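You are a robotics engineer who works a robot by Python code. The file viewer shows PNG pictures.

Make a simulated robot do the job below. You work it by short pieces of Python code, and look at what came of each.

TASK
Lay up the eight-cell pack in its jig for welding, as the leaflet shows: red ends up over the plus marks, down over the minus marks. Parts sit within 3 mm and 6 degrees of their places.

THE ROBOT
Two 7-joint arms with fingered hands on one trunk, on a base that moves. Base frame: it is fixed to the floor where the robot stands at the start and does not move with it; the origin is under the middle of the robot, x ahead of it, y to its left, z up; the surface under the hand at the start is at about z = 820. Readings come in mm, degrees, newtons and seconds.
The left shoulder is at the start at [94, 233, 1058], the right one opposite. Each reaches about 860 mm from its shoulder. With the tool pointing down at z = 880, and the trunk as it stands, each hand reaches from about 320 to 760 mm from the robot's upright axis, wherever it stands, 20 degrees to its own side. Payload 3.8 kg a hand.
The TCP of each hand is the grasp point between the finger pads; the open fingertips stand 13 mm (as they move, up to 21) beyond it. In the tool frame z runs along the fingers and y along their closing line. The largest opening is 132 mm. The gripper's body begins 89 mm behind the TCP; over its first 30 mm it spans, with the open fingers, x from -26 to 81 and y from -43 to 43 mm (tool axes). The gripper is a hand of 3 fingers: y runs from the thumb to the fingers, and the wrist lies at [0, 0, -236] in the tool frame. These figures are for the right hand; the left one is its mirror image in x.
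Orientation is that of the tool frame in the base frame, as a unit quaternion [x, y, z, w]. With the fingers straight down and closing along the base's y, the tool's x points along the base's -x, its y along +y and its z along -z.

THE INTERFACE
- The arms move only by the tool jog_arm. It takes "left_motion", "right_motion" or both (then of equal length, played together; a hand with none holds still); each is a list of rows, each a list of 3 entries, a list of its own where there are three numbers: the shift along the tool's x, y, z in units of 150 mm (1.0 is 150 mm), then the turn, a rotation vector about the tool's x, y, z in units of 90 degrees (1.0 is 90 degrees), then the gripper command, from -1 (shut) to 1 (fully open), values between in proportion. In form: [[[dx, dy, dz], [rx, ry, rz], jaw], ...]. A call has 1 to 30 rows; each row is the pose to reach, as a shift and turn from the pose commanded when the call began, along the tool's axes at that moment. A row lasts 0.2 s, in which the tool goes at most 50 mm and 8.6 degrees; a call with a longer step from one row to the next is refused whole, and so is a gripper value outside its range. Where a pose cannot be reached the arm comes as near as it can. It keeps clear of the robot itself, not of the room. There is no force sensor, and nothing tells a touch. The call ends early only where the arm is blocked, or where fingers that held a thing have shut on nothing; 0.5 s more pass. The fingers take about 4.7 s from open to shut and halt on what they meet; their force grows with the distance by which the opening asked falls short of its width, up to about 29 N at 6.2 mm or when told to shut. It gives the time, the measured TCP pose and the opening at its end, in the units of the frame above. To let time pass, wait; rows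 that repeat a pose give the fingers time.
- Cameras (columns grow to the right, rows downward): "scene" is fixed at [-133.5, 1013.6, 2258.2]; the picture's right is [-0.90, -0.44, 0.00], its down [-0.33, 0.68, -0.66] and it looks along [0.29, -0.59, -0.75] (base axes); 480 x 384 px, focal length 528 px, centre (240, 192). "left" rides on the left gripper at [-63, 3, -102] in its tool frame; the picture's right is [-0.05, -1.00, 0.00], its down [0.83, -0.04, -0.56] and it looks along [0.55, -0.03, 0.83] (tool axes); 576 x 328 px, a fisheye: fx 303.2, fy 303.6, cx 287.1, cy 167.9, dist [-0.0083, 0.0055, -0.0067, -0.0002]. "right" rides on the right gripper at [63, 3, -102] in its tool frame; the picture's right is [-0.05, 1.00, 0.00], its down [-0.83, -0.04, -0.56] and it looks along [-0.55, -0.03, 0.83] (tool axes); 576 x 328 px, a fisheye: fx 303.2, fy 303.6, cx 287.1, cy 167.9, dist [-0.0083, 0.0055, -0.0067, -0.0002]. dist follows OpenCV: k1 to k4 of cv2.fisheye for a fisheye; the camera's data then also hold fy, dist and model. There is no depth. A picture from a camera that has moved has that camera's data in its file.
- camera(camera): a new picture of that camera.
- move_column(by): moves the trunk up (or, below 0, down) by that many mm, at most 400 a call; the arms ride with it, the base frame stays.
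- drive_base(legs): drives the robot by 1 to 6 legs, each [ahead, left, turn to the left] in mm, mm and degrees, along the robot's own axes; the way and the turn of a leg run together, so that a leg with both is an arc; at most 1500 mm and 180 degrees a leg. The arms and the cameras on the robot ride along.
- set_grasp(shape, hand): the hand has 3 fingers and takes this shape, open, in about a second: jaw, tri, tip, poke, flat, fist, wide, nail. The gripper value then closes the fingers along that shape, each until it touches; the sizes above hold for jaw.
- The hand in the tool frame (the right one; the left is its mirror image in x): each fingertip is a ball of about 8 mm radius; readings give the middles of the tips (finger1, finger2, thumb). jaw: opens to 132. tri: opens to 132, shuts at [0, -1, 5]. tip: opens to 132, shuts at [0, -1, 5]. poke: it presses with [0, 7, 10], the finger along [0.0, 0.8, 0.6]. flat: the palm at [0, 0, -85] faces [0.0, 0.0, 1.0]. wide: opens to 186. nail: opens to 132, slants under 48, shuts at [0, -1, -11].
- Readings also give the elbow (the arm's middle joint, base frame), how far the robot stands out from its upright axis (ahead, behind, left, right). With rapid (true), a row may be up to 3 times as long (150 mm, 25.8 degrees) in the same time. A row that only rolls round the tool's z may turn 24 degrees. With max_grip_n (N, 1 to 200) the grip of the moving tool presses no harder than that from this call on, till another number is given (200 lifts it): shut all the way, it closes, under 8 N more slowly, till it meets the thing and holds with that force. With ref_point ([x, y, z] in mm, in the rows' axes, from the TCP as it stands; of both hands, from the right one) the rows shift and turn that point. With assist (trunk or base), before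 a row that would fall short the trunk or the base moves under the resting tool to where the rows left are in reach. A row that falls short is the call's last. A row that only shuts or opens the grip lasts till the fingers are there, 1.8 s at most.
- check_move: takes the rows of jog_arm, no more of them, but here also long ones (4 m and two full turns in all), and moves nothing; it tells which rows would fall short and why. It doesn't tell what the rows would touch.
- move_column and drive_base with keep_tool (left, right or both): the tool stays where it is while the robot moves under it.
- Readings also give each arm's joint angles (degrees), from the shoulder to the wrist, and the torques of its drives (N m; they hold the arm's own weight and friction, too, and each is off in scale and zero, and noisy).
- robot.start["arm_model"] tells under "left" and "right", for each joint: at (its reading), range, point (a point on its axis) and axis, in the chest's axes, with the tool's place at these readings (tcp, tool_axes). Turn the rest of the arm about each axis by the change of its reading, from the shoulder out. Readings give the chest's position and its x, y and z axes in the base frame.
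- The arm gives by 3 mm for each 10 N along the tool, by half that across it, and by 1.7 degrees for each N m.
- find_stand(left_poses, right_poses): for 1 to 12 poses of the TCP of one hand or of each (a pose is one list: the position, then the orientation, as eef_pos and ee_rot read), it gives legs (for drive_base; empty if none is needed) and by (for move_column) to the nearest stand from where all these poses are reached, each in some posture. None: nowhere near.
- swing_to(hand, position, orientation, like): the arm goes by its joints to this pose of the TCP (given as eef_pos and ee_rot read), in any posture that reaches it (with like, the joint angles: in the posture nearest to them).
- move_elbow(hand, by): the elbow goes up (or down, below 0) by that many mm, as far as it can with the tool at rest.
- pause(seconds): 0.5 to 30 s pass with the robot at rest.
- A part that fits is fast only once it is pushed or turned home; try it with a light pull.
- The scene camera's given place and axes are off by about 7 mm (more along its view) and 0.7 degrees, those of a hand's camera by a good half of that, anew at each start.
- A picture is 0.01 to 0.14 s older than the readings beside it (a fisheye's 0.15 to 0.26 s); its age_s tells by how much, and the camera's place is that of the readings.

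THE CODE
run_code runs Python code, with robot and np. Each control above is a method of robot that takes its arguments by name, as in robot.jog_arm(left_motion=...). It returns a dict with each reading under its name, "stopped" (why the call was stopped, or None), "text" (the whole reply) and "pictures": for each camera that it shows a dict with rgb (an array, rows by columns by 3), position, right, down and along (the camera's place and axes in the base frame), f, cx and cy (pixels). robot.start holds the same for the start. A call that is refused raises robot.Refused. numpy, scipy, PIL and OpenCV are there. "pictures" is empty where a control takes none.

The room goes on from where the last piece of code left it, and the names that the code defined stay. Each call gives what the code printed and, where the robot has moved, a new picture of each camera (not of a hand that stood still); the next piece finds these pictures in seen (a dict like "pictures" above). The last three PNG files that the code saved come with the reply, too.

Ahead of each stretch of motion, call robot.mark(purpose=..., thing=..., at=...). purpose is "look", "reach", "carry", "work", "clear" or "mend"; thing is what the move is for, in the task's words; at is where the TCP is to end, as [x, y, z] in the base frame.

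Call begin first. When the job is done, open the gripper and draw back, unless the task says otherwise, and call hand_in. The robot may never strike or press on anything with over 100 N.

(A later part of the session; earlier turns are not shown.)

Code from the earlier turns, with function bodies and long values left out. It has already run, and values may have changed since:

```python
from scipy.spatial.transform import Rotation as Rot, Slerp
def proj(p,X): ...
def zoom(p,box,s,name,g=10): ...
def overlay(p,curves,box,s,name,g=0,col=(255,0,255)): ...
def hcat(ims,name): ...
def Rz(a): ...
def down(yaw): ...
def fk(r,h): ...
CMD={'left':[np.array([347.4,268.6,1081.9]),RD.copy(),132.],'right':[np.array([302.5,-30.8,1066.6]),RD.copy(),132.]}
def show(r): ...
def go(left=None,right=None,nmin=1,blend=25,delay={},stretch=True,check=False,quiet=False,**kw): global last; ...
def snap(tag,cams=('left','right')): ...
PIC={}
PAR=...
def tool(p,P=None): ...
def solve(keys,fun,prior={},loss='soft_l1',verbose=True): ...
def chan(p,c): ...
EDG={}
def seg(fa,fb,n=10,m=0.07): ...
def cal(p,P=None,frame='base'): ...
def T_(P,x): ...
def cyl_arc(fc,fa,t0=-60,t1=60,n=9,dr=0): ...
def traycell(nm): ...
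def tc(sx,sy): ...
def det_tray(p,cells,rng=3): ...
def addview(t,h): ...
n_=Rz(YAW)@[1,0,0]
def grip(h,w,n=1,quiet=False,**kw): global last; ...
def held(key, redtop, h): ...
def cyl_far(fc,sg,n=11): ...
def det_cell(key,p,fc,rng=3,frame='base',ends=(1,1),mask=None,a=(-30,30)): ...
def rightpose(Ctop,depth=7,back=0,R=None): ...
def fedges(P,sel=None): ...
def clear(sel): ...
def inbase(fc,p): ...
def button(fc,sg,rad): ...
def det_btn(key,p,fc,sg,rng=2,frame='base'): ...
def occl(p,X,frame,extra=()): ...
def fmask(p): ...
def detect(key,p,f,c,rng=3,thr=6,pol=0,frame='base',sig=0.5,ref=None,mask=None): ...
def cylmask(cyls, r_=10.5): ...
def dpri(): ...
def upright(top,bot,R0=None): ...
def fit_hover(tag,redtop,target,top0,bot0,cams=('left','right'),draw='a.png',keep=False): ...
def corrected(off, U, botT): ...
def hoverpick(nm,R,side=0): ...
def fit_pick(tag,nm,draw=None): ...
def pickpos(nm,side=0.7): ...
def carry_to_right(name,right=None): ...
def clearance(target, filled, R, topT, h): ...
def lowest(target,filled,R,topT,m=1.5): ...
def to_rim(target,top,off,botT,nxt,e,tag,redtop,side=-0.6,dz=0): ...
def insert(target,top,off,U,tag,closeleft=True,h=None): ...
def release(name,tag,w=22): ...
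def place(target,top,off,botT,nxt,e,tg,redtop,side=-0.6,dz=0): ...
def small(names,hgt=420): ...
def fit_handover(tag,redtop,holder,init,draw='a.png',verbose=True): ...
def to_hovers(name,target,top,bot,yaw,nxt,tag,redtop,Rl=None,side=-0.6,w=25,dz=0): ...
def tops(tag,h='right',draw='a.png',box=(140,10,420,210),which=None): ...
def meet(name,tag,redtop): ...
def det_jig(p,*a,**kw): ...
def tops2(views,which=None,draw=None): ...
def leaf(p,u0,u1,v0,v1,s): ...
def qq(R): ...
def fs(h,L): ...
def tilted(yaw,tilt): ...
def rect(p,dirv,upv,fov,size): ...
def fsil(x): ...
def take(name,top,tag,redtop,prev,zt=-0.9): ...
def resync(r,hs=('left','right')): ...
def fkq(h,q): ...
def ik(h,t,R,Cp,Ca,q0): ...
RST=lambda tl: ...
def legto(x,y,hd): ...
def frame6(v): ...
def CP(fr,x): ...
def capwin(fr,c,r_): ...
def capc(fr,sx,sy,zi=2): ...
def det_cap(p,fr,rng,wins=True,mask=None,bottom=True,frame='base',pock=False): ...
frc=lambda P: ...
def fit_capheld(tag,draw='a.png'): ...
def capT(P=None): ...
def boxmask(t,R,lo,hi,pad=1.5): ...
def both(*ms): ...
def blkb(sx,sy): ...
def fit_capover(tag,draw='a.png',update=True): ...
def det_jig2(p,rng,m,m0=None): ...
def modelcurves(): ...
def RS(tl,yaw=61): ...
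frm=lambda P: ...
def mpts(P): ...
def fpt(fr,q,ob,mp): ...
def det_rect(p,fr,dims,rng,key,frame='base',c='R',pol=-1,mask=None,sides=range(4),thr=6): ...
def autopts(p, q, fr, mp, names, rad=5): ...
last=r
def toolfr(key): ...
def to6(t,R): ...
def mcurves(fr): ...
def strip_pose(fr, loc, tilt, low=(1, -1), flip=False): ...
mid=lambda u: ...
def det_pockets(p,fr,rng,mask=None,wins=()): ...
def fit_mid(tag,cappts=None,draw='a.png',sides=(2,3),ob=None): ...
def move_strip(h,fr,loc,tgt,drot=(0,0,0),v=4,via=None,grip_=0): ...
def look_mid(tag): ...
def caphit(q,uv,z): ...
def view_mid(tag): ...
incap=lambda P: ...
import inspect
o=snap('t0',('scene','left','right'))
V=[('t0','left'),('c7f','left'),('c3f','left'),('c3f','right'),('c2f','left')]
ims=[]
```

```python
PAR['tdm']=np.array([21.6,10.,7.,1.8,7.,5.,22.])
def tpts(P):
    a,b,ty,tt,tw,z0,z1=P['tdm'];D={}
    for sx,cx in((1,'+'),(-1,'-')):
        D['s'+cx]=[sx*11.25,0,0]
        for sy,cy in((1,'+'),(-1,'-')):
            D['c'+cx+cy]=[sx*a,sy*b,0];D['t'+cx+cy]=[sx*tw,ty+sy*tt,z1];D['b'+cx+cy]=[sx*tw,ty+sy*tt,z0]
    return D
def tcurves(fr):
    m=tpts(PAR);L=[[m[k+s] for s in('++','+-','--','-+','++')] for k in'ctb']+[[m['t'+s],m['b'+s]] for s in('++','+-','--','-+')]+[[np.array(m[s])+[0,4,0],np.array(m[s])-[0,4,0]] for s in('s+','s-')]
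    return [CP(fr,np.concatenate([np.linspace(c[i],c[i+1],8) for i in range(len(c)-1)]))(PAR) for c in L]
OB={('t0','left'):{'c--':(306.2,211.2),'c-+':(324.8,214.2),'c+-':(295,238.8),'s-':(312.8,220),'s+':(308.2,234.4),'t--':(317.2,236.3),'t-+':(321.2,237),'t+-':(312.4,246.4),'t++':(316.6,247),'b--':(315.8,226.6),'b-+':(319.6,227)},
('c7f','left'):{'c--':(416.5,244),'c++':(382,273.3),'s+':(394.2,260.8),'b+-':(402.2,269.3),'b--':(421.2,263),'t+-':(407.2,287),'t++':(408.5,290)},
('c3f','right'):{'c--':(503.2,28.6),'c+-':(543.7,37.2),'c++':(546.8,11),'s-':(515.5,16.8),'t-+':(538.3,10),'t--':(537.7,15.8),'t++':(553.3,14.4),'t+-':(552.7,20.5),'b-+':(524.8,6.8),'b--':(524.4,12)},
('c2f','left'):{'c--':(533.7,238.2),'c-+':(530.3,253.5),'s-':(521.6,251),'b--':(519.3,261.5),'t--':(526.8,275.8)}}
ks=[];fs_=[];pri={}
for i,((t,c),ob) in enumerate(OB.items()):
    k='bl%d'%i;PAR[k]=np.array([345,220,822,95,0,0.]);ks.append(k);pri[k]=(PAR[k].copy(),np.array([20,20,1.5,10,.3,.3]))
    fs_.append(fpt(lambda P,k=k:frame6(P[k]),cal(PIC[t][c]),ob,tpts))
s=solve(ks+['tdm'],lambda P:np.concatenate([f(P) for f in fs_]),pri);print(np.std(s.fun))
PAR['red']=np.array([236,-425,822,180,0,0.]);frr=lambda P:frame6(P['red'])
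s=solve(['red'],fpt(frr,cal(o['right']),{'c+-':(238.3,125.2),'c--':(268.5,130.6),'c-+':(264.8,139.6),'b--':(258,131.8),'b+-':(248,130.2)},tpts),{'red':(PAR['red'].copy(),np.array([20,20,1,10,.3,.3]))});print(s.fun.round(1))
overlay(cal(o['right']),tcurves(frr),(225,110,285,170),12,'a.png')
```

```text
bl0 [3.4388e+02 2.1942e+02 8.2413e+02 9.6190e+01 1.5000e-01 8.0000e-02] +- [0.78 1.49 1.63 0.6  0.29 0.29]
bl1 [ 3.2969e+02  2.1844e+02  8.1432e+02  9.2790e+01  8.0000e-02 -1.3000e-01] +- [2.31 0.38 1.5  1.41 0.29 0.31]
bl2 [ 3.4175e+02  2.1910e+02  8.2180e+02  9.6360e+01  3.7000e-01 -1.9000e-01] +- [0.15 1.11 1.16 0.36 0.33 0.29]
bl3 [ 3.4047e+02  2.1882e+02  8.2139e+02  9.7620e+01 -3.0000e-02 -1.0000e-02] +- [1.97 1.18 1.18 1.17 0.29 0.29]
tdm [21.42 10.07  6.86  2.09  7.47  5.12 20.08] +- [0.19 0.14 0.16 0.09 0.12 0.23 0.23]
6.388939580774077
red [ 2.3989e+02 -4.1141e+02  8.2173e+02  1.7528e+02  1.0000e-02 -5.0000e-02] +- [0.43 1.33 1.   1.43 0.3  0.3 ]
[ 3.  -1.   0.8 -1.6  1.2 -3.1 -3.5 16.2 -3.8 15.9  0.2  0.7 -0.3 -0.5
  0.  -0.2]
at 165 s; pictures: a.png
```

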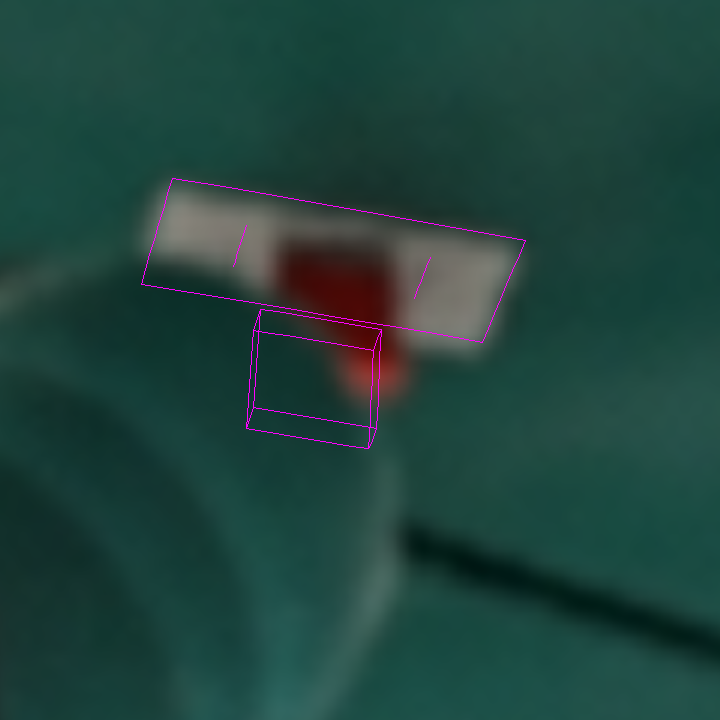

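```python
OB[('c7f','left')].pop('c--')
s=solve(ks+['tdm'],lambda P:np.concatenate([f(P) for f in fs_]),pri);print(np.std(s.fun))
PAR['red']=np.array([236,-415,822,0,0,0.])
s=solve(['red'],fpt(frr,cal(o['right']),{'c-+':(238.3,125.2),'c++':(268.5,130.6),'c+-':(264.8,139.6),'b++':(258,131.8),'b-+':(248,130.2)},tpts),{'red':(PAR['red'].copy(),np.array([20,20,1,10,.3,.3]))});print(s.fun.round(1))
ims=[overlay(cal(o['right']),tcurves(frr),(225,110,285,170),10,None)]
L=[]
for t in PIC:
    for c in PIC[t]:
        q=PIC[t][c] if c=='scene' else cal(PIC[t][c]);X=PAR['red'][:3];d=X-q['position'];uv=proj(q,X)
        Hh,W=q['rgb'].shape[:2]
        if d@q['along']>0 and 10<uv[0]<W-10 and 10<uv[1]<Hh-10:
            u,v=uv.round().astype(int);a=q['rgb'][v-10:v+10,u-10:u+10].astype(float);n=((a[...,0]-a[...,1])>40).sum()
            if n>3:L.append((t,c,u,v,round(np.linalg.norm(d)),n,q['position'].round()))
for l in L:print(l)
ims[0].save('a.png')
```

```text
bl0 [3.4374e+02 2.1968e+02 8.2390e+02 9.6290e+01 9.0000e-02 8.0000e-02] +- [0.75 1.42 1.56 0.59 0.29 0.29]
bl1 [ 3.3855e+02  2.1934e+02  8.1975e+02  9.3130e+01 -3.0000e-02 -2.0000e-02] +- [1.99 0.31 1.29 1.29 0.28 0.3 ]
bl2 [ 3.4172e+02  2.1935e+02  8.2154e+02  9.6300e+01  2.3000e-01 -1.6000e-01] +- [0.14 1.1  1.14 0.35 0.29 0.29]
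bl3 [ 3.4031e+02  2.1883e+02  8.2131e+02  9.7690e+01 -3.0000e-02 -4.0000e-02] +- [1.96 1.18 1.16 1.15 0.29 0.29]
tdm [21.58 10.19  6.87  2.05  7.56  5.3  19.92] +- [0.18 0.14 0.16 0.09 0.13 0.22 0.21]
0.9624452943235309
red [ 2.3897e+02 -4.1196e+02  8.2229e+02 -4.6600e+00 -7.0000e-02 -9.0000e-02] +- [0.29 1.22 0.99 0.97 0.3  0.3 ]
[ 0.7  0.1 -0.8 -0.4 -0.5 -1.6  1.   1.1 -0.3  0.4  0.1  0.2  0.3 -0.5
 -0.2 -0.3]
('s0', 'right', np.int64(23), np.int64(48), 515, np.int64(71), array([ 243.,  -28., 1166.]))
('s0', 'scene', np.int64(315), np.int64(156), 2057, np.int64(9), array([-134., 1014., 2258.]))
('s1', 'scene', np.int64(315), np.int64(156), 2057, np.int64(9), array([-134., 1014., 2258.]))
('k0', 'scene', np.int64(315), np.int64(156), 2057, np.int64(4), array([-134., 1014., 2258.]))
('k1', 'scene', np.int64(315), np.int64(156), 2057, np.int64(4), array([-134., 1014., 2258.]))
('k2', 'right', np.int64(252), np.int64(132), 439, np.int64(51), array([ 204.,  -77., 1104.]))
('k6', 'right', np.int64(252), np.int64(132), 439, np.int64(57), array([ 204.,  -76., 1103.]))
('t0', 'right', np.int64(252), np.int64(132), 439, np.int64(50), array([ 205.,  -76., 1103.]))
at 165 s; pictures: a.png
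```

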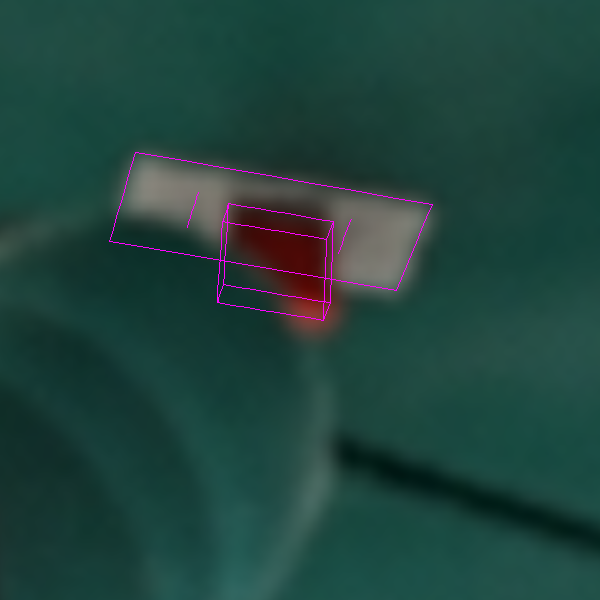

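```python
q=cal(PIC['s0']['right']);I=overlay(q,tcurves(frr),(0,20,60,80),10,None);I2=zoom(q,(0,20,60,80),10,None,0)
hcat([I,I2,overlay(PIC['s0']['scene'],[],(300,141,330,171),20,None)],'a.png')
X=np.array([570,-440,900])
for t in PIC:
    for c in PIC[t]:
        if c=='scene':continue
        q=cal(PIC[t][c]);d=X-q['position'];uv=proj(q,X)
        if d@q['along']>0 and 10<uv[0]<566 and 10<uv[1]<318 and np.linalg.norm(d)<700 and not occl(PIC[t][c],X[None].astype(float),'base')[0]:print(t,c,uv.round(),round(np.linalg.norm(d)),end='; ')
```

```text
s1 right [ 48. 298.] 593; k0 right [169. 252.] 380;
at 165 s; pictures: a.png
```

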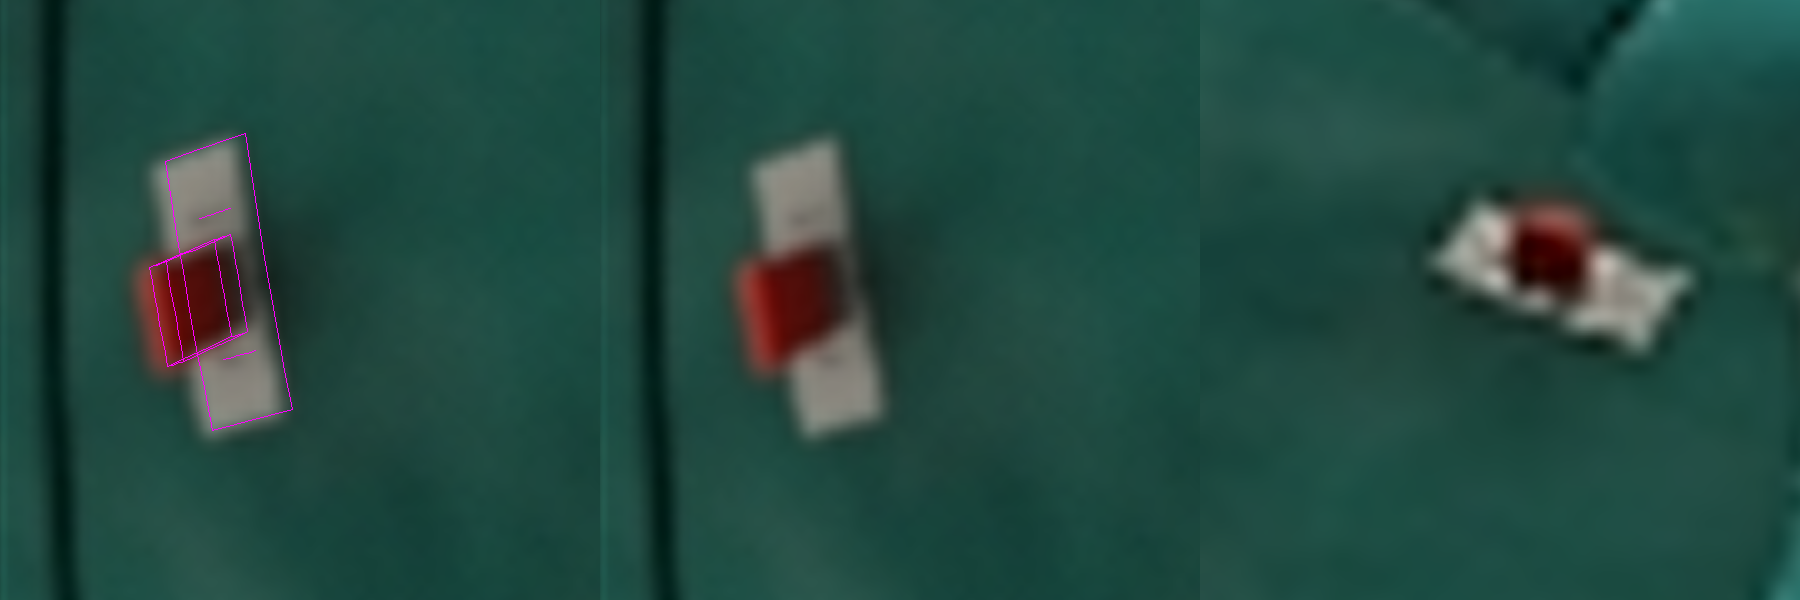

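```python
A=leaf(PIC['k0']['right'],100,430,0,160,5);A.save('a.png')
B=leaf(PIC['t0']['right'],100,430,0,160,5);B.save('b.png')
```

```text
at 165 s; pictures: a.png, b.png
```

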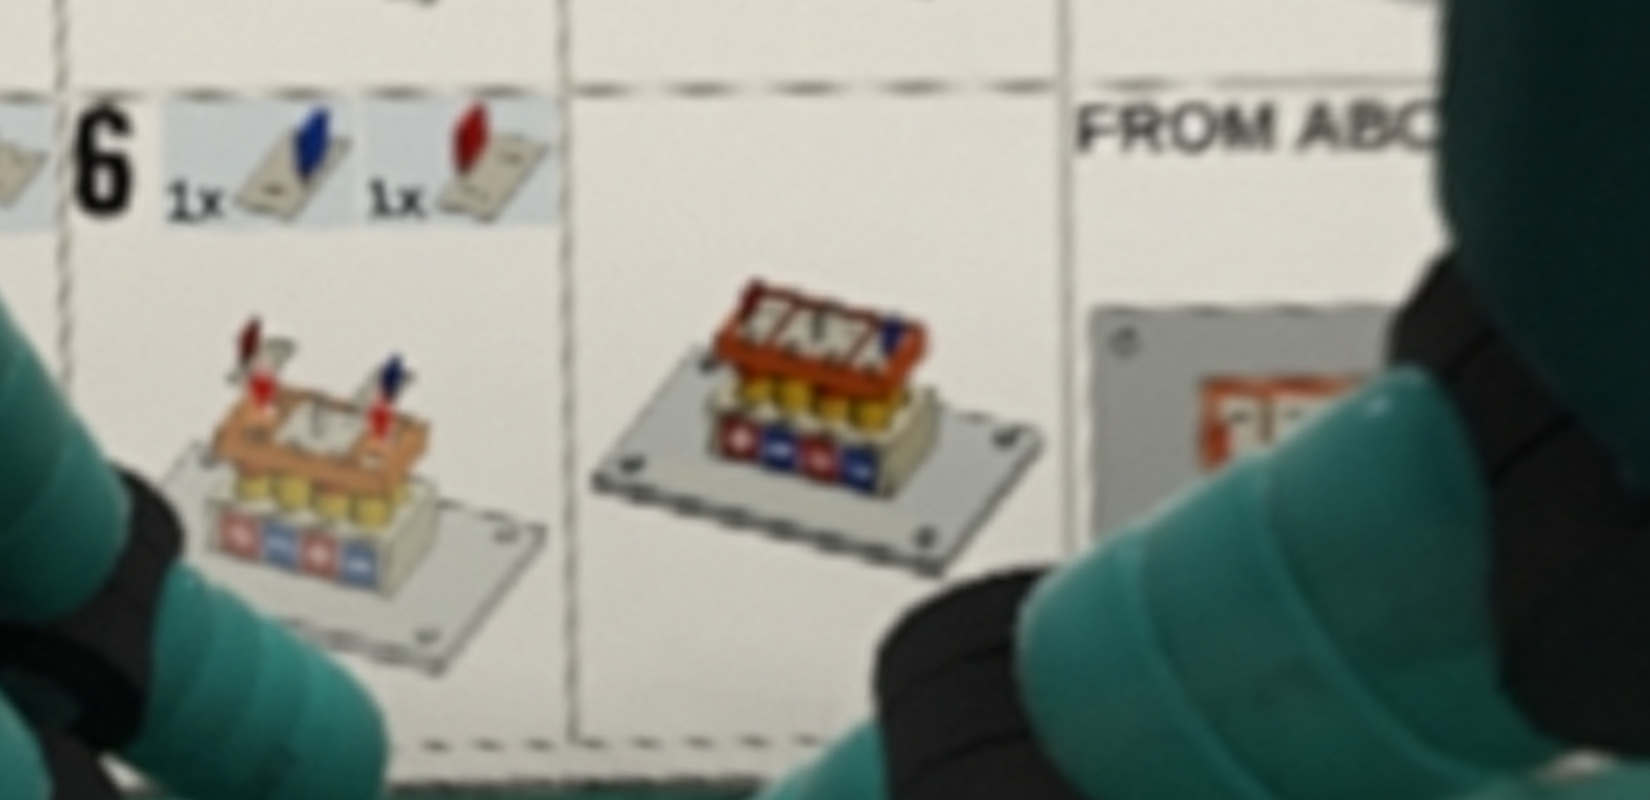

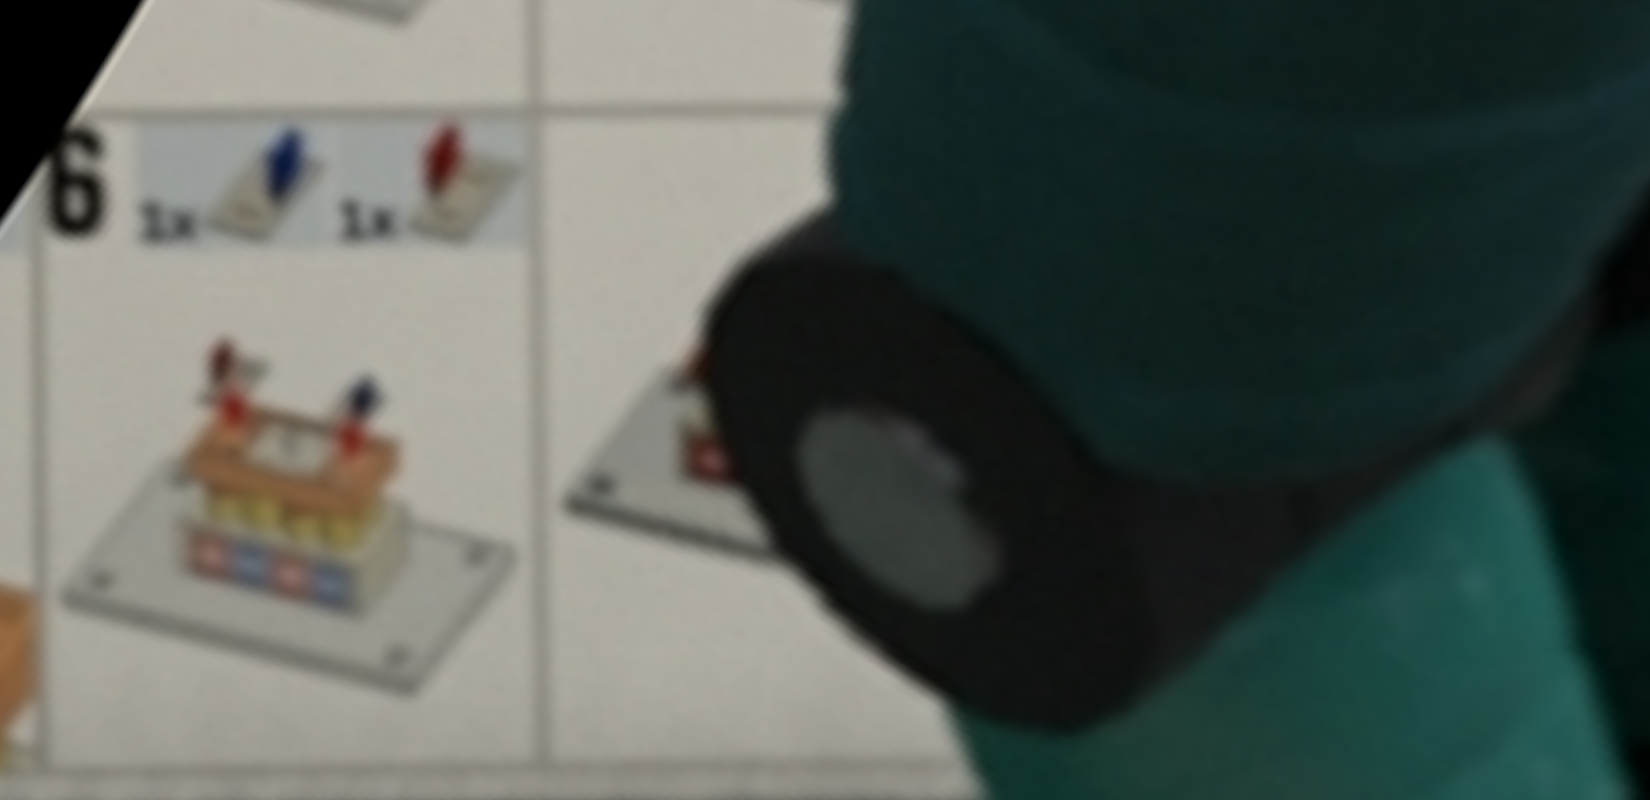

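```python
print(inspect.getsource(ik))
PAR['blue']=np.array([342.5,219.5,822,96.2,0,0]);frb=lambda P:frame6(P['blue'])
PM={'left':np.array([-6,-1.0,4.6]),'right':np.array([6,-0.5,4.6])}
def pinchpose(h,t,yaw,hz=15.5):
    R=down(yaw-142 if h=='left' else yaw-38);return t+Rz(yaw)@[0,PAR['tdm'][2],hz]-R@PM[h],R
x0,y0,h0=last['robot x, y, heading']
def chest_at(x,y,hd):
    Rr=Rz(hd-h0);Cp=np.array([x,y,0])+Rr@(np.array(last['chest position'])-[x0,y0,0]);Ca=np.array(last['chest axes'])@Rr.T;return Cp,Ca
tc2,Rc2=frc(PAR);tc2=np.r_[tc2[:2],902]
T={'left':[pinchpose('left',PAR['blue'][:3],96.2),pinchpose('left',tc2+Rc2@[0,-33.9,0],159.4)],'right':[pinchpose('right',PAR['red'][:3],-4.7),pinchpose('right',tc2+Rc2@[0,33.9,0],-20.6),pinchpose('right',tc2+Rc2@[0,33.9,60],-20.6)]}
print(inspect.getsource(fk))
for st in((30,260,-20),(10,230,-20),(20,230,-25)):
    Cp,Ca=chest_at(*st);print(st,'n.p',np.dot(n_[:2],st[:2]))
    for h in T:
        for t,R in T[h]:print(h,t.round(),ik(h,t,R,Cp,Ca.T if False else Ca,np.array(last[h+'_joint angles'])))
```

```text
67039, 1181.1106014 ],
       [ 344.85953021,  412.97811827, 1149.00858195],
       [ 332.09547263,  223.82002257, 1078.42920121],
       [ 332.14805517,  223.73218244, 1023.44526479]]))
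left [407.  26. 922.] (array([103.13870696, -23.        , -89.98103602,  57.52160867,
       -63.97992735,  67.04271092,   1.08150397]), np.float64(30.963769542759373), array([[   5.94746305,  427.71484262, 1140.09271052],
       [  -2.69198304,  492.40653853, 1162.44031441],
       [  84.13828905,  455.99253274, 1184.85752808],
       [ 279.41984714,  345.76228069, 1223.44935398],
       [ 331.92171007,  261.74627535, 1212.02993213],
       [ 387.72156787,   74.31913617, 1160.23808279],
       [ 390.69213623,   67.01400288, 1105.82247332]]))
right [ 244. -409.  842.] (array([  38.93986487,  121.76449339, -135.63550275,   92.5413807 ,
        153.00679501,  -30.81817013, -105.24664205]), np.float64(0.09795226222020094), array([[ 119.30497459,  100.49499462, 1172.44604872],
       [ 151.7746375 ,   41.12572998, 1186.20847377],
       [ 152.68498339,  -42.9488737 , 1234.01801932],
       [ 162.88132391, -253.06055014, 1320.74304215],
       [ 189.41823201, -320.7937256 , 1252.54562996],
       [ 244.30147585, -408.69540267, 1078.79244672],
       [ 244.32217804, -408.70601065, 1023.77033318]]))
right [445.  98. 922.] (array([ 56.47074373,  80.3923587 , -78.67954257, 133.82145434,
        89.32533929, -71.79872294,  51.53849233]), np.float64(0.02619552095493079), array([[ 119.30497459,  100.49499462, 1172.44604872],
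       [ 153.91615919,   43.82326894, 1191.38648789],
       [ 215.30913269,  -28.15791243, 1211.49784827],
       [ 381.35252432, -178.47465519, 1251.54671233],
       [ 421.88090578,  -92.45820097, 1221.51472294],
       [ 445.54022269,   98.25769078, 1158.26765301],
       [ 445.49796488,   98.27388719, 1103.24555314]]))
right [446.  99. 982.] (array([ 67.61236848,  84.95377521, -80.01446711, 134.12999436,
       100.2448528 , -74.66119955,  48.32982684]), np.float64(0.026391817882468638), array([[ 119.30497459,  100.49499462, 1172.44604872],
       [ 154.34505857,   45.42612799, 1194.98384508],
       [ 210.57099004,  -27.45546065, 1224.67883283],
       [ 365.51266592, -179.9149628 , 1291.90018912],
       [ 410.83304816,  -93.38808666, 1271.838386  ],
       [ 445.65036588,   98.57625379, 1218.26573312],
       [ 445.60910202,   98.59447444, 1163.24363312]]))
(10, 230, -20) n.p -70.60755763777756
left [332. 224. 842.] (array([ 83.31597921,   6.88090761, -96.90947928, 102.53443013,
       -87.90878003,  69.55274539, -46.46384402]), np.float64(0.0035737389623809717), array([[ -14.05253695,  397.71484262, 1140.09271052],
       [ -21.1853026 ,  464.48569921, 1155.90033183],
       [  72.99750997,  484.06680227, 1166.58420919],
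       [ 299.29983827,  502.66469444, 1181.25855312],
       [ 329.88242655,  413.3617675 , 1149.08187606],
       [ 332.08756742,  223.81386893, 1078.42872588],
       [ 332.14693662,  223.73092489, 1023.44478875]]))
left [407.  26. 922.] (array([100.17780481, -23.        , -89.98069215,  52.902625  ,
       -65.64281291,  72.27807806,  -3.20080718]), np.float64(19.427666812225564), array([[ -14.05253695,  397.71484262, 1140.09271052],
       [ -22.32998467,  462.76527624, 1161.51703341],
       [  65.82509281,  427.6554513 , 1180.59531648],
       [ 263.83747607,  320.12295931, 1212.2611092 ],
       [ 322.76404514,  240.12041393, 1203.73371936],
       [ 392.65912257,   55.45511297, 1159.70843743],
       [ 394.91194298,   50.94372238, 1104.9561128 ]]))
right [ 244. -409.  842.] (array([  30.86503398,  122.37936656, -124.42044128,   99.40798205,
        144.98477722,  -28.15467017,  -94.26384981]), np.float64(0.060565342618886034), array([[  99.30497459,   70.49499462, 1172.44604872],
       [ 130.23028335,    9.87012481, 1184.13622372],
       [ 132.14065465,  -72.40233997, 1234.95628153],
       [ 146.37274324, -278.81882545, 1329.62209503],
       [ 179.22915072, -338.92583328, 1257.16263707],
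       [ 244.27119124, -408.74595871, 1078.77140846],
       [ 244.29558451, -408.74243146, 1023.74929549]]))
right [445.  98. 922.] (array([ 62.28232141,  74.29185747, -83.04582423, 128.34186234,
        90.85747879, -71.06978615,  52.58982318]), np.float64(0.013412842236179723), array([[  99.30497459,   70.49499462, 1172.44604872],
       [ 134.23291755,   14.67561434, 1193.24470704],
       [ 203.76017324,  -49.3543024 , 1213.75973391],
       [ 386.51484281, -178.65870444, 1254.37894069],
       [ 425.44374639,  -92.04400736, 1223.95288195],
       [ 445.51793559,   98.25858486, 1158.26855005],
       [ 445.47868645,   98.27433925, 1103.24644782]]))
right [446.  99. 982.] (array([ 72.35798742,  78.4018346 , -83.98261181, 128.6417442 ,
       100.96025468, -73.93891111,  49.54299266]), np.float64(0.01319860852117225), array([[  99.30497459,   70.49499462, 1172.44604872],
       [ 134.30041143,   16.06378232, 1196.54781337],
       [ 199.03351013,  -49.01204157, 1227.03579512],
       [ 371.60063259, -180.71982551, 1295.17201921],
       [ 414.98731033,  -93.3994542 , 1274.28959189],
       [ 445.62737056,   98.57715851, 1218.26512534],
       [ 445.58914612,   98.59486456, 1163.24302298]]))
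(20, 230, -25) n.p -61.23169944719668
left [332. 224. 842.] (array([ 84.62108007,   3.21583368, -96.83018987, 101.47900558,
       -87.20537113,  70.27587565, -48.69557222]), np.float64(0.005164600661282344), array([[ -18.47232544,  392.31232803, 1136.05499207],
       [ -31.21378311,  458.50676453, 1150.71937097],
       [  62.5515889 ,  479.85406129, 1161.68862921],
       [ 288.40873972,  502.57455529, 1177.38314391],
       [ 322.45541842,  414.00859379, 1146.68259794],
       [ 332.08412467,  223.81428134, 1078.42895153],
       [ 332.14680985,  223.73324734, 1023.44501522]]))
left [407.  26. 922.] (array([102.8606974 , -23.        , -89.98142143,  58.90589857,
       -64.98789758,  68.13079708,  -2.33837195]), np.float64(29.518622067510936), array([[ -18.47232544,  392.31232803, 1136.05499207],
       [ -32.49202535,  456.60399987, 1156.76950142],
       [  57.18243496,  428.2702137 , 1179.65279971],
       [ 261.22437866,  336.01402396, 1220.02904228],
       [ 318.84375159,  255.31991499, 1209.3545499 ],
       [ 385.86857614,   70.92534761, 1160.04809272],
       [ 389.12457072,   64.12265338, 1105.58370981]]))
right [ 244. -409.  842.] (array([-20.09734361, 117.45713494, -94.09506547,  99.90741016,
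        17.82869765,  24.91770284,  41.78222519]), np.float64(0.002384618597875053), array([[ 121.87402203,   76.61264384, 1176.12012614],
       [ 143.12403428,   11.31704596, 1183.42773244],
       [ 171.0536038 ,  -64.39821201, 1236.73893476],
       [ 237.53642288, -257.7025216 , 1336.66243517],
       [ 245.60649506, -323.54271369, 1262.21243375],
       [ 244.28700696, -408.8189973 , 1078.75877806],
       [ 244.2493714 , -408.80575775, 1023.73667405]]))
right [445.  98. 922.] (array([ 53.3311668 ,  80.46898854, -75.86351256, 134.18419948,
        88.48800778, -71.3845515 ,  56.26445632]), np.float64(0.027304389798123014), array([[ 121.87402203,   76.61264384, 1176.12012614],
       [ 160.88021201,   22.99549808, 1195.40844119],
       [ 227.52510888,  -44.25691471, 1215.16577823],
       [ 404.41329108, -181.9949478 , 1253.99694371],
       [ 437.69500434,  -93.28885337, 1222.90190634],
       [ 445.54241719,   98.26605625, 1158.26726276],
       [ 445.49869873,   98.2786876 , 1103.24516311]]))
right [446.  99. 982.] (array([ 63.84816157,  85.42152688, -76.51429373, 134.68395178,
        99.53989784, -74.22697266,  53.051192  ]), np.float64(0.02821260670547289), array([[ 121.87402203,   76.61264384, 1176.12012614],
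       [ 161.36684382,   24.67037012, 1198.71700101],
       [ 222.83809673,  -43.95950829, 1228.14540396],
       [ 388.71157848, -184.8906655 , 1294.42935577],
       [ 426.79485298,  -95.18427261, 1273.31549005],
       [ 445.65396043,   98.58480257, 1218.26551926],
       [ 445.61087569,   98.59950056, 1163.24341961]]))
at 165 s; pictures: none, as the robot has not moved
```

```python
am=robot.start['arm_model'];print([j['range'] for j in am['left']['joints']] if 'joints' in am['left'] else am['left'].keys())
from scipy.spatial.transform import Slerp
def path_ik(h,A,B,Cp,Ca,q,n=12):
    sl=Slerp([0,1],Rot.from_matrix([A[1],B[1]]));w=0
    for u in np.linspace(0,1,n):
        q,e,_=ik(h,A[0]*(1-u)+B[0]*u,sl(u).as_matrix(),Cp,Ca,q);w=max(w,e)
    return q,w
for st in((30,260,-20),(10,230,-20),(30,210,-20),(40,230,-28)):
    Cp,Ca=chest_at(*st);print(st,'n.p',np.dot(n_[:2],st[:2]).round());Rr=Rz(st[2]-h0)
    for h in T:
        A=(np.array([*st[:2],0])+Rr@(CMD[h][0]-[x0,y0,0]),Rr@CMD[h][1]);q=np.array(last[h+'_joint angles']);print('  ',h,'lands',A[0].round())
        for B in T[h][:2]:
            q,w=path_ik(h,A,B,Cp,Ca,q);A=B;print('     ',B[0].round(),q.round(),round(w,1))
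```

```text
dict_keys(['at', 'range', 'point', 'axis', 'slides', 'tcp', 'tool_axes'])
(30, 260, -20) n.p -62.0
   left lands [375. 225. 961.]
      [332. 224. 842.] [ 84.   2. -96. 102. -88.  70. -42.] 0.0
      [407.  26. 922.] [103. -23. -90.  58. -64.  67.   1.] 31.0
   right lands [ 339.  -76. 1037.]
      [ 244. -409.  842.] [  39.  122. -136.   93.  153.  -31. -105.] 57.8
      [445.  98. 922.] [ 56.  80. -79. 134.  89. -72.  52.] 0.1
(10, 230, -20) n.p -71.0
   left lands [355. 195. 961.]
      [332. 224. 842.] [ 83.   7. -97. 103. -88.  70. -46.] 0.0
      [407.  26. 922.] [100. -23. -90.  53. -66.  72.  -3.] 19.4
   right lands [ 319. -106. 1037.]
      [ 244. -409.  842.] [  31.  122. -124.   99.  145.  -28.  -94.] 57.8
      [445.  98. 922.] [ 62.  74. -83. 128.  91. -71.  53.] 0.1
(30, 210, -20) n.p -45.0
   left lands [375. 175. 961.]
      [332. 224. 842.] [ 83.  11. -98. 109. -90.  69. -43.] 0.0
      [407.  26. 922.] [101. -23. -90.  55. -65.  76.  -2.] 3.7
   right lands [ 339. -126. 1037.]
      [ 244. -409.  842.] [  30.  125. -125.  106.  141.  -25.  -91.] 57.8
      [445.  98. 922.] [ 64.  71. -84. 131.  90. -71.  59.] 0.1
(40, 230, -28) n.p -42.0
   left lands [376. 147. 961.]
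      [332. 224. 842.] [ 86.   1. -97. 104. -88.  70. -47.] 0.0
      [407.  26. 922.] [106. -23. -90.  64. -63.  65.  -1.] 32.1
   right lands [ 300. -146. 1037.]
      [ 244. -409.  842.] [-24. 115. -99. 100.  36.  28.  24.] 86.2
      [445.  98. 922.] [-66. 147.  33. 133. 106. -34.  51.] 5.8
at 165 s; pictures: none, as the robot has not moved
```

```python
print(am['left']['range'],am['right']['range'])
for st in((30,260,-20),(10,230,-20),(20,240,-25)):
    Cp,Ca=chest_at(*st);Ca=Ca.T;print(st,'n.p',np.dot(n_[:2],st[:2]).round(),legto(*st));Rr=Rz(st[2]-h0)
    for h in T:
        A=(np.array([*st[:2],0])+Rr@(CMD[h][0]-[x0,y0,0]),Rr@CMD[h][1]);q=np.array(last[h+'_joint angles']);print('  ',h,'lands',A[0].round())
        for B in T[h][:2]:
            q,w=path_ik(h,A,B,Cp,Ca,q);A=B;print('     ',B[0].round(),q.round(),round(w,1))
```

```text
[[-66.0, 170.0], [-23.0, 147.0], [-147.0, 147.0], [2.0, 144.0], [-164.0, 164.0], [-115.0, 115.0], [-172.0, 172.0]] [[-66.0, 170.0], [-23.0, 147.0], [-147.0, 147.0], [2.0, 144.0], [-164.0, 164.0], [-115.0, 115.0], [-172.0, 172.0]]
(30, 260, -20) n.p -62.0 [-91.56709786443943, -98.66893498262291, 34.3]
   left lands [375. 225. 961.]
      [332. 224. 842.] [ 103.   46.  -95.  133. -101.   71.   -6.] 0.0
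      [407.  26. 922.] [118.  22. -92.  85. -75.  74.  31.] 0.0
   right lands [ 339.  -76. 1037.]
      [ 244. -409.  842.] [ 56.  96. -60.  85. 100. -69. -63.] 0.0
      [445.  98. 922.] [112.  41. -89. 100. 100. -76.  30.] 0.0
(10, 230, -20) n.p -71.0 [-89.3582934941262, -135.20181504466612, 34.3]
   left lands [355. 195. 961.]
      [332. 224. 842.] [ 101.   53.  -94.  135. -102.   72.  -11.] 0.0
      [407.  26. 922.] [117.  28. -92.  89. -76.  74.  30.] 0.0
   right lands [ 319. -106. 1037.]
      [ 244. -409.  842.] [ 62.  95. -65.  89.  98. -69. -57.] 0.0
      [445.  98. 922.] [113.  34. -89.  93. 101. -77.  29.] 0.0
(20, 240, -25) n.p -65.0 [-81.70515411364784, -124.17306594934838, 29.299999999999997]
   left lands [360. 175. 961.]
      [332. 224. 842.] [ 100.   55.  -95.  139. -104.   72.   -4.] 0.0
      [407.  26. 922.] [116.  33. -92.  94. -77.  74.  35.] 0.0
   right lands [ 299. -122. 1037.]
      [ 244. -409.  842.] [ 71.  88. -72.  85.  97. -71. -59.] 0.0
      [445.  98. 922.] [114.  30. -89.  91. 101. -77.  26.] 0.0
at 165 s; pictures: none, as the robot has not moved
```

```python
robot.mark(purpose='reach',thing='blue terminal strip',at=[332,224,842])
r=robot.drive_base(legs=[legto(30,260,-20)]);last=r;print(r['stopped'],r['robot x, y, heading']);resync(r);show(r)
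o=snap('t1')
```

```text
None [34.5, 255.5, -20.8]
left eef-fk [-0.4 -0.2  0.3]
right eef-fk [-0.9 -0.9  0.4]
left [375.2 214.4 959.3] err [0. 0. 0.] [ 0.05 -0.01  0.02] w 17.0 [[-11.7, 16.3, 4.5], [12.0, 15.9, 4.8], [-0.2, -17.9, 4.2]] q [92.3, 50.6, -59.4, 129.3, -86.2, 98.5, -9.5]
right [ 331.9  -85.  1035.4] err [0. 0. 0.] [ 0.01  0.03 -0.09] w 21.4 [[12.2, 19.8, 4.8], [-12.0, 19.0, 4.6], [-0.7, -20.6, 3.7]] q [85.1, 69.0, -40.9, 137.5, 83.4, -110.6, 12.5]
t 167.2 stopped None chest [44.9, 253.0, 1150.3]
at 167 s; pictures: scene, right, left
```

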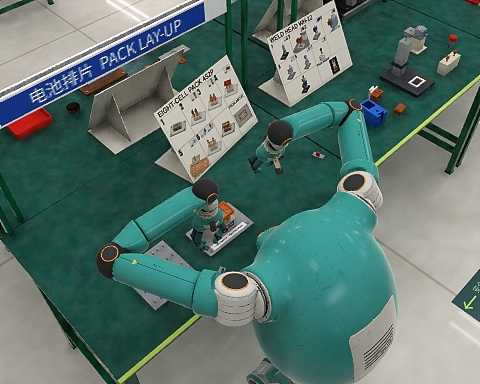

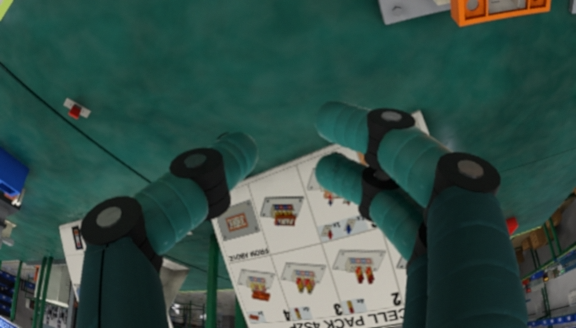

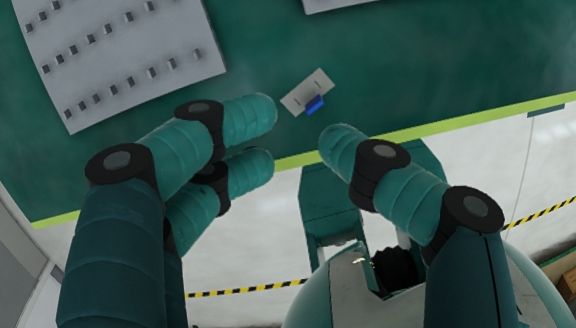

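```python
def bright(p,k=1.5):
    q=dict(p);q['rgb']=np.clip(p['rgb']*k,0,255).astype(np.uint8);return q
hcat([overlay(bright(cal(o['left'])),tcurves(frb),(270,55,345,130),10,None,10),overlay(bright(cal(o['right'])),tcurves(frr),(52,85,102,135),15,None,10)],'a.png')
leaf(o['right'],200,430,0,160,5).save('b.png')
```

```text
at 167 s; pictures: a.png, b.png
```

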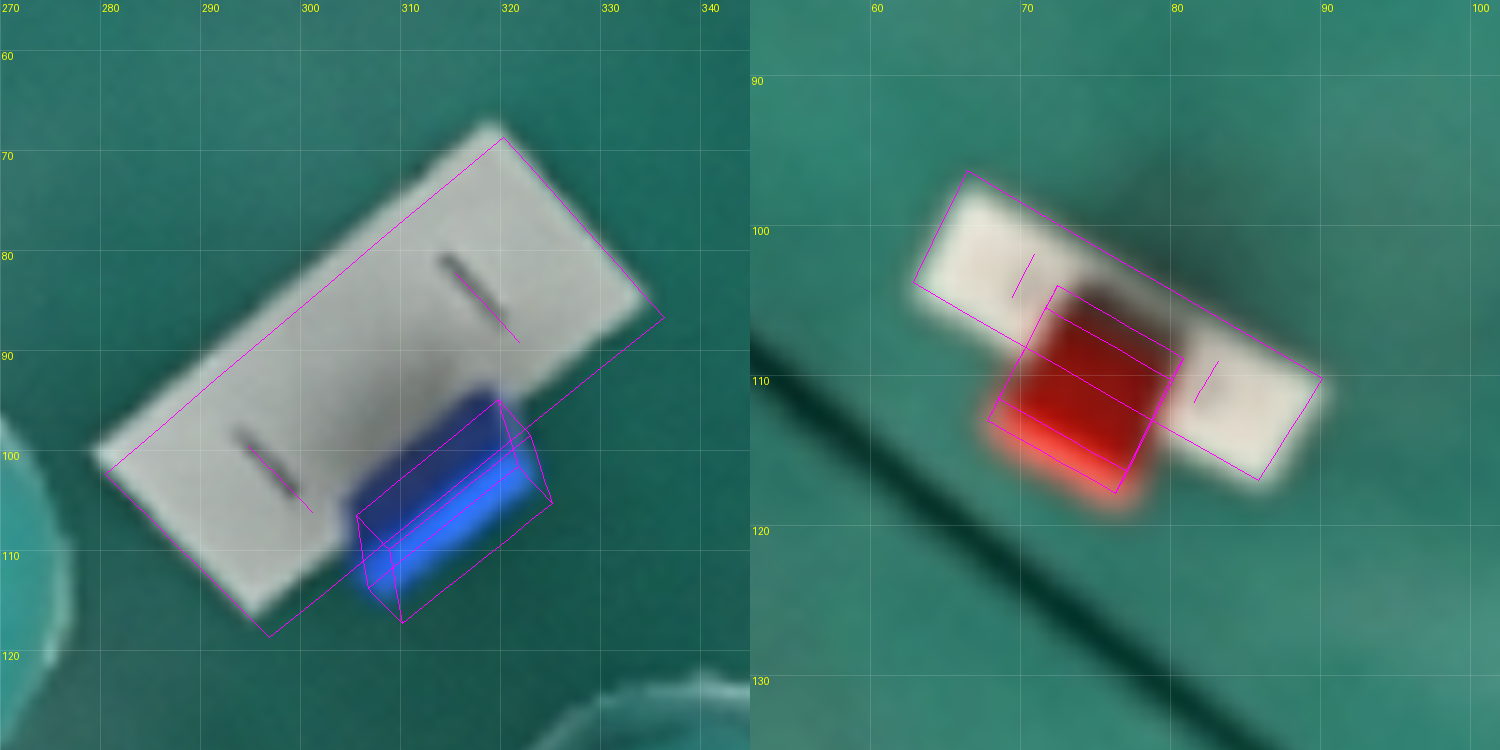

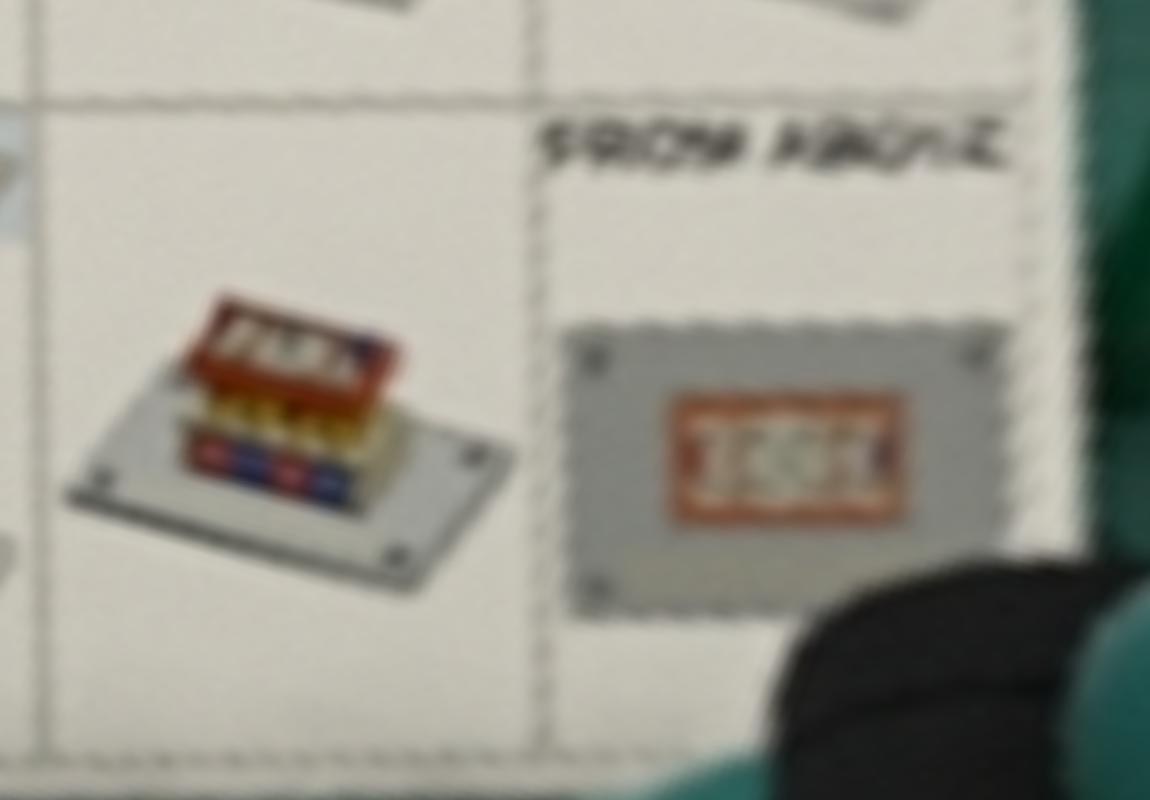

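```python
def tp_(fr,k): return CP(fr,lambda P:tpts(P)[k])
def tabmask(t,R,pad=1.0):
    a,b,ty,tt,tw,z0,z1=PAR['tdm'];return boxmask(t,R,[-tw,ty-tt,1.5],[tw,ty+tt,z1],pad)
_chan0=chan
def chan(p,c):
    I=p['rgb'].astype(float)
    if c=='BG':return I[...,2]-I[...,1]
    if c=='BR':return I[...,2]-I[...,0]
    return {'L':I.mean(2),'R':I[...,0],'RB':I[...,0]-I[...,2],'G':I[...,1],'B':I[...,2],'RG':I[...,0]-I[...,1]}[c]
def det_term(p,fr,rng,col,frame='base',c='R',pol=-1,sides=range(4),tab=True,mask=None):
    t,R=fr(PAR);kk=(p['tag'],p['cam'],'term');q=cal(p,None,frame);m=tabmask(t,R)
    det_rect(p,fr,'tdm',rng,kk,frame,c,pol,both(m,mask) if mask else m,sides)
    if not tab:return
    a,b,ty,tt,tw,z0,z1=PAR['tdm'];l=(q['position']-t)@R;vis={'x+':l[0]>tw,'x-':l[0]<-tw,'y+':l[1]>ty+tt,'y-':l[1]<ty-tt};ref=CP(fr,[0,ty,(z0+z1)/2])
    for f,(k1,k2) in{'x+':('++','+-'),'x-':('-+','--'),'y+':('++','-+'),'y-':('+-','--')}.items():
        lv='b' if vis[f] else 't';detect(kk+(lv,f),p,seg(tp_(fr,lv+k1),tp_(fr,lv+k2),10 if f[0]=='y' else 3,.15 if f[0]=='y' else .3),col,rng,4,-1,frame,0.9,ref,mask)
    for k in('++','+-','-+','--'):
        if vis['x'+k[0]]!=vis['y'+k[1]]:detect(kk+('v',k),p,seg(tp_(fr,'b'+k),tp_(fr,'t'+k),6,.15),col,rng,4,-1,frame,0.9,ref,mask)
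COL={'left':'BG','right':'RG'};NM={'left':'blue','right':'red'}
def fit_table(tag,h,rngs=(4,2.5,1.5),zs=1.5,R_=60):
    p=PIC[tag][h];k=NM[h];fr=lambda P:frame6(P[k]);EDG.clear();pr={k:(np.r_[PAR[k][:2],822,PAR[k][3],0,0],np.array([10,10,zs,10,.3,.3]))}
    for rng in rngs:det_term(p,fr,rng,COL[h]);s=solve([k],fedges,pr,verbose=False)
    t,R=tool(p);ts,Rs=fr(PAR);tips=(np.array(p['read'][h+'_fingertips'])@R.T+t-ts)@Rs
    print(k,PAR[k].round(2),'rms',np.std(s.fun).round(2),'n',len(s.fun),'pinch mid in strip',((t+R@PM[h]-ts)@Rs).round(2),'tips',tips.round(1).tolist())
    u,v=proj(cal(p),ts+[0,0,6]).round().astype(int);EDG.clear();return overlay(bright(cal(p)),tcurves(fr),(u-R_,v-R_,u+R_,v+R_),400/R_,None)
I=[fit_table('t1','left',R_=40),fit_table('t1','right',(2,1.5),R_=25)]
P1,R1=pinchpose('left',np.r_[PAR['blue'][:2],822],PAR['blue'][3]);P2,R2=pinchpose('right',np.r_[PAR['red'][:2],822],PAR['red'][3])
WL=[(P1+[0,0,50],R1,16),(P1+[0,0,12],R1,16,18)];WR=[(P2+[0,0,70],R2,16),(P2+[0,0,20],R2,16,20)]
go(left=WL,right=WR,check=True);hcat(I,'a.png')
```

```text
blue [3.4442e+02 2.1958e+02 8.2149e+02 9.5660e+01 2.0000e-02 1.0000e-02] rms 0.23 n 100 pinch mid in strip [-12.89 -33.8  133.19] tips [[-4.5, -50.0, 133.3], [11.8, -32.8, 133.0], [-20.9, -17.8, 133.6]]
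red [ 2.3980e+02 -4.0897e+02  8.2542e+02 -4.2200e+00 -5.0000e-02  1.0000e-02] rms 0.43 n 109 pinch mid in strip [ 64.79 332.11 203.59] tips [[72.5, 351.8, 201.1], [89.7, 337.8, 210.8], [57.4, 312.5, 206.9]]
13 rows: every row is in reach
left fingertips at the last pose, as now bent (base frame): [[354.0, 226.0, 850.0], [337.0, 244.0, 850.0], [321.0, 212.0, 851.0]]
right fingertips at the last pose, as now bent (base frame): [[249.0, -384.0, 857.0], [266.0, -400.0, 858.0], [231.0, -421.0, 859.0]]
at 167 s; pictures: scene, a.png
```

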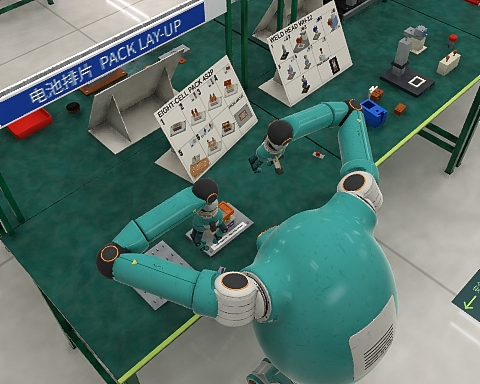

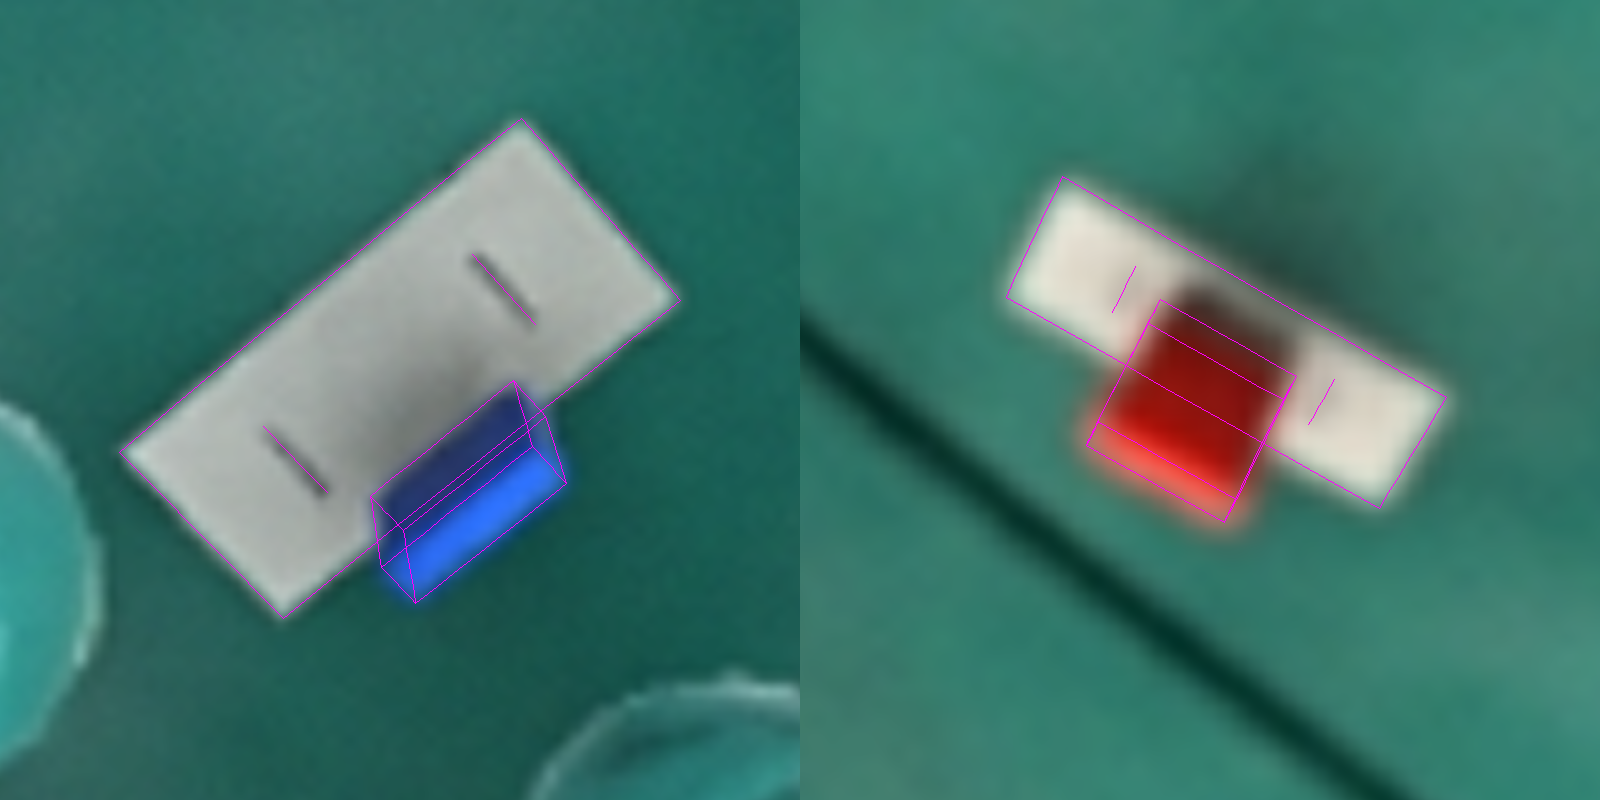

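```python
PAR['red'][:3]=[239.2,-413,822]
P2,R2=pinchpose('right',PAR['red'][:3],PAR['red'][3]);WR=[(P2+[0,0,70],R2,16),(P2+[0,0,18],R2,16,20)]
robot.mark(purpose='reach',thing='blue and red terminal strips',at=[float(x) for x in P1])
go(left=WL,right=WR,max_grip_n=5)
o=snap('t2')
hcat([overlay(bright(cal(o[h])),tcurves(f),(220,50,360,190),6,None,10) for h,f in(('left',frb),('right',frr))],'a.png')
```

```text
left [333.7 222.9 855. ] err [-0.5 -1.   0.9] [ 0.21 -0.09  0.18] w 17.0 [[-11.7, 16.3, 4.5], [12.0, 15.9, 4.8], [-0.2, -17.9, 4.2]] q [81.7, 45.6, -70.9, 134.5, -104.5, 93.6, -10.5]
right [ 244.2 -411.   860.6] err [-0.3 -1.2  0.5] [0.   0.   0.03] w 14.1 [[11.4, 16.7, 6.3], [-11.9, 16.0, 5.8], [0.0, -16.6, 3.2]] q [49.6, 92.9, -45.9, 84.8, 95.9, -76.1, -62.7]
t 170.3 stopped None chest [43.5, 251.8, 1151.4]
at 170 s; pictures: scene, right, left, a.png
```

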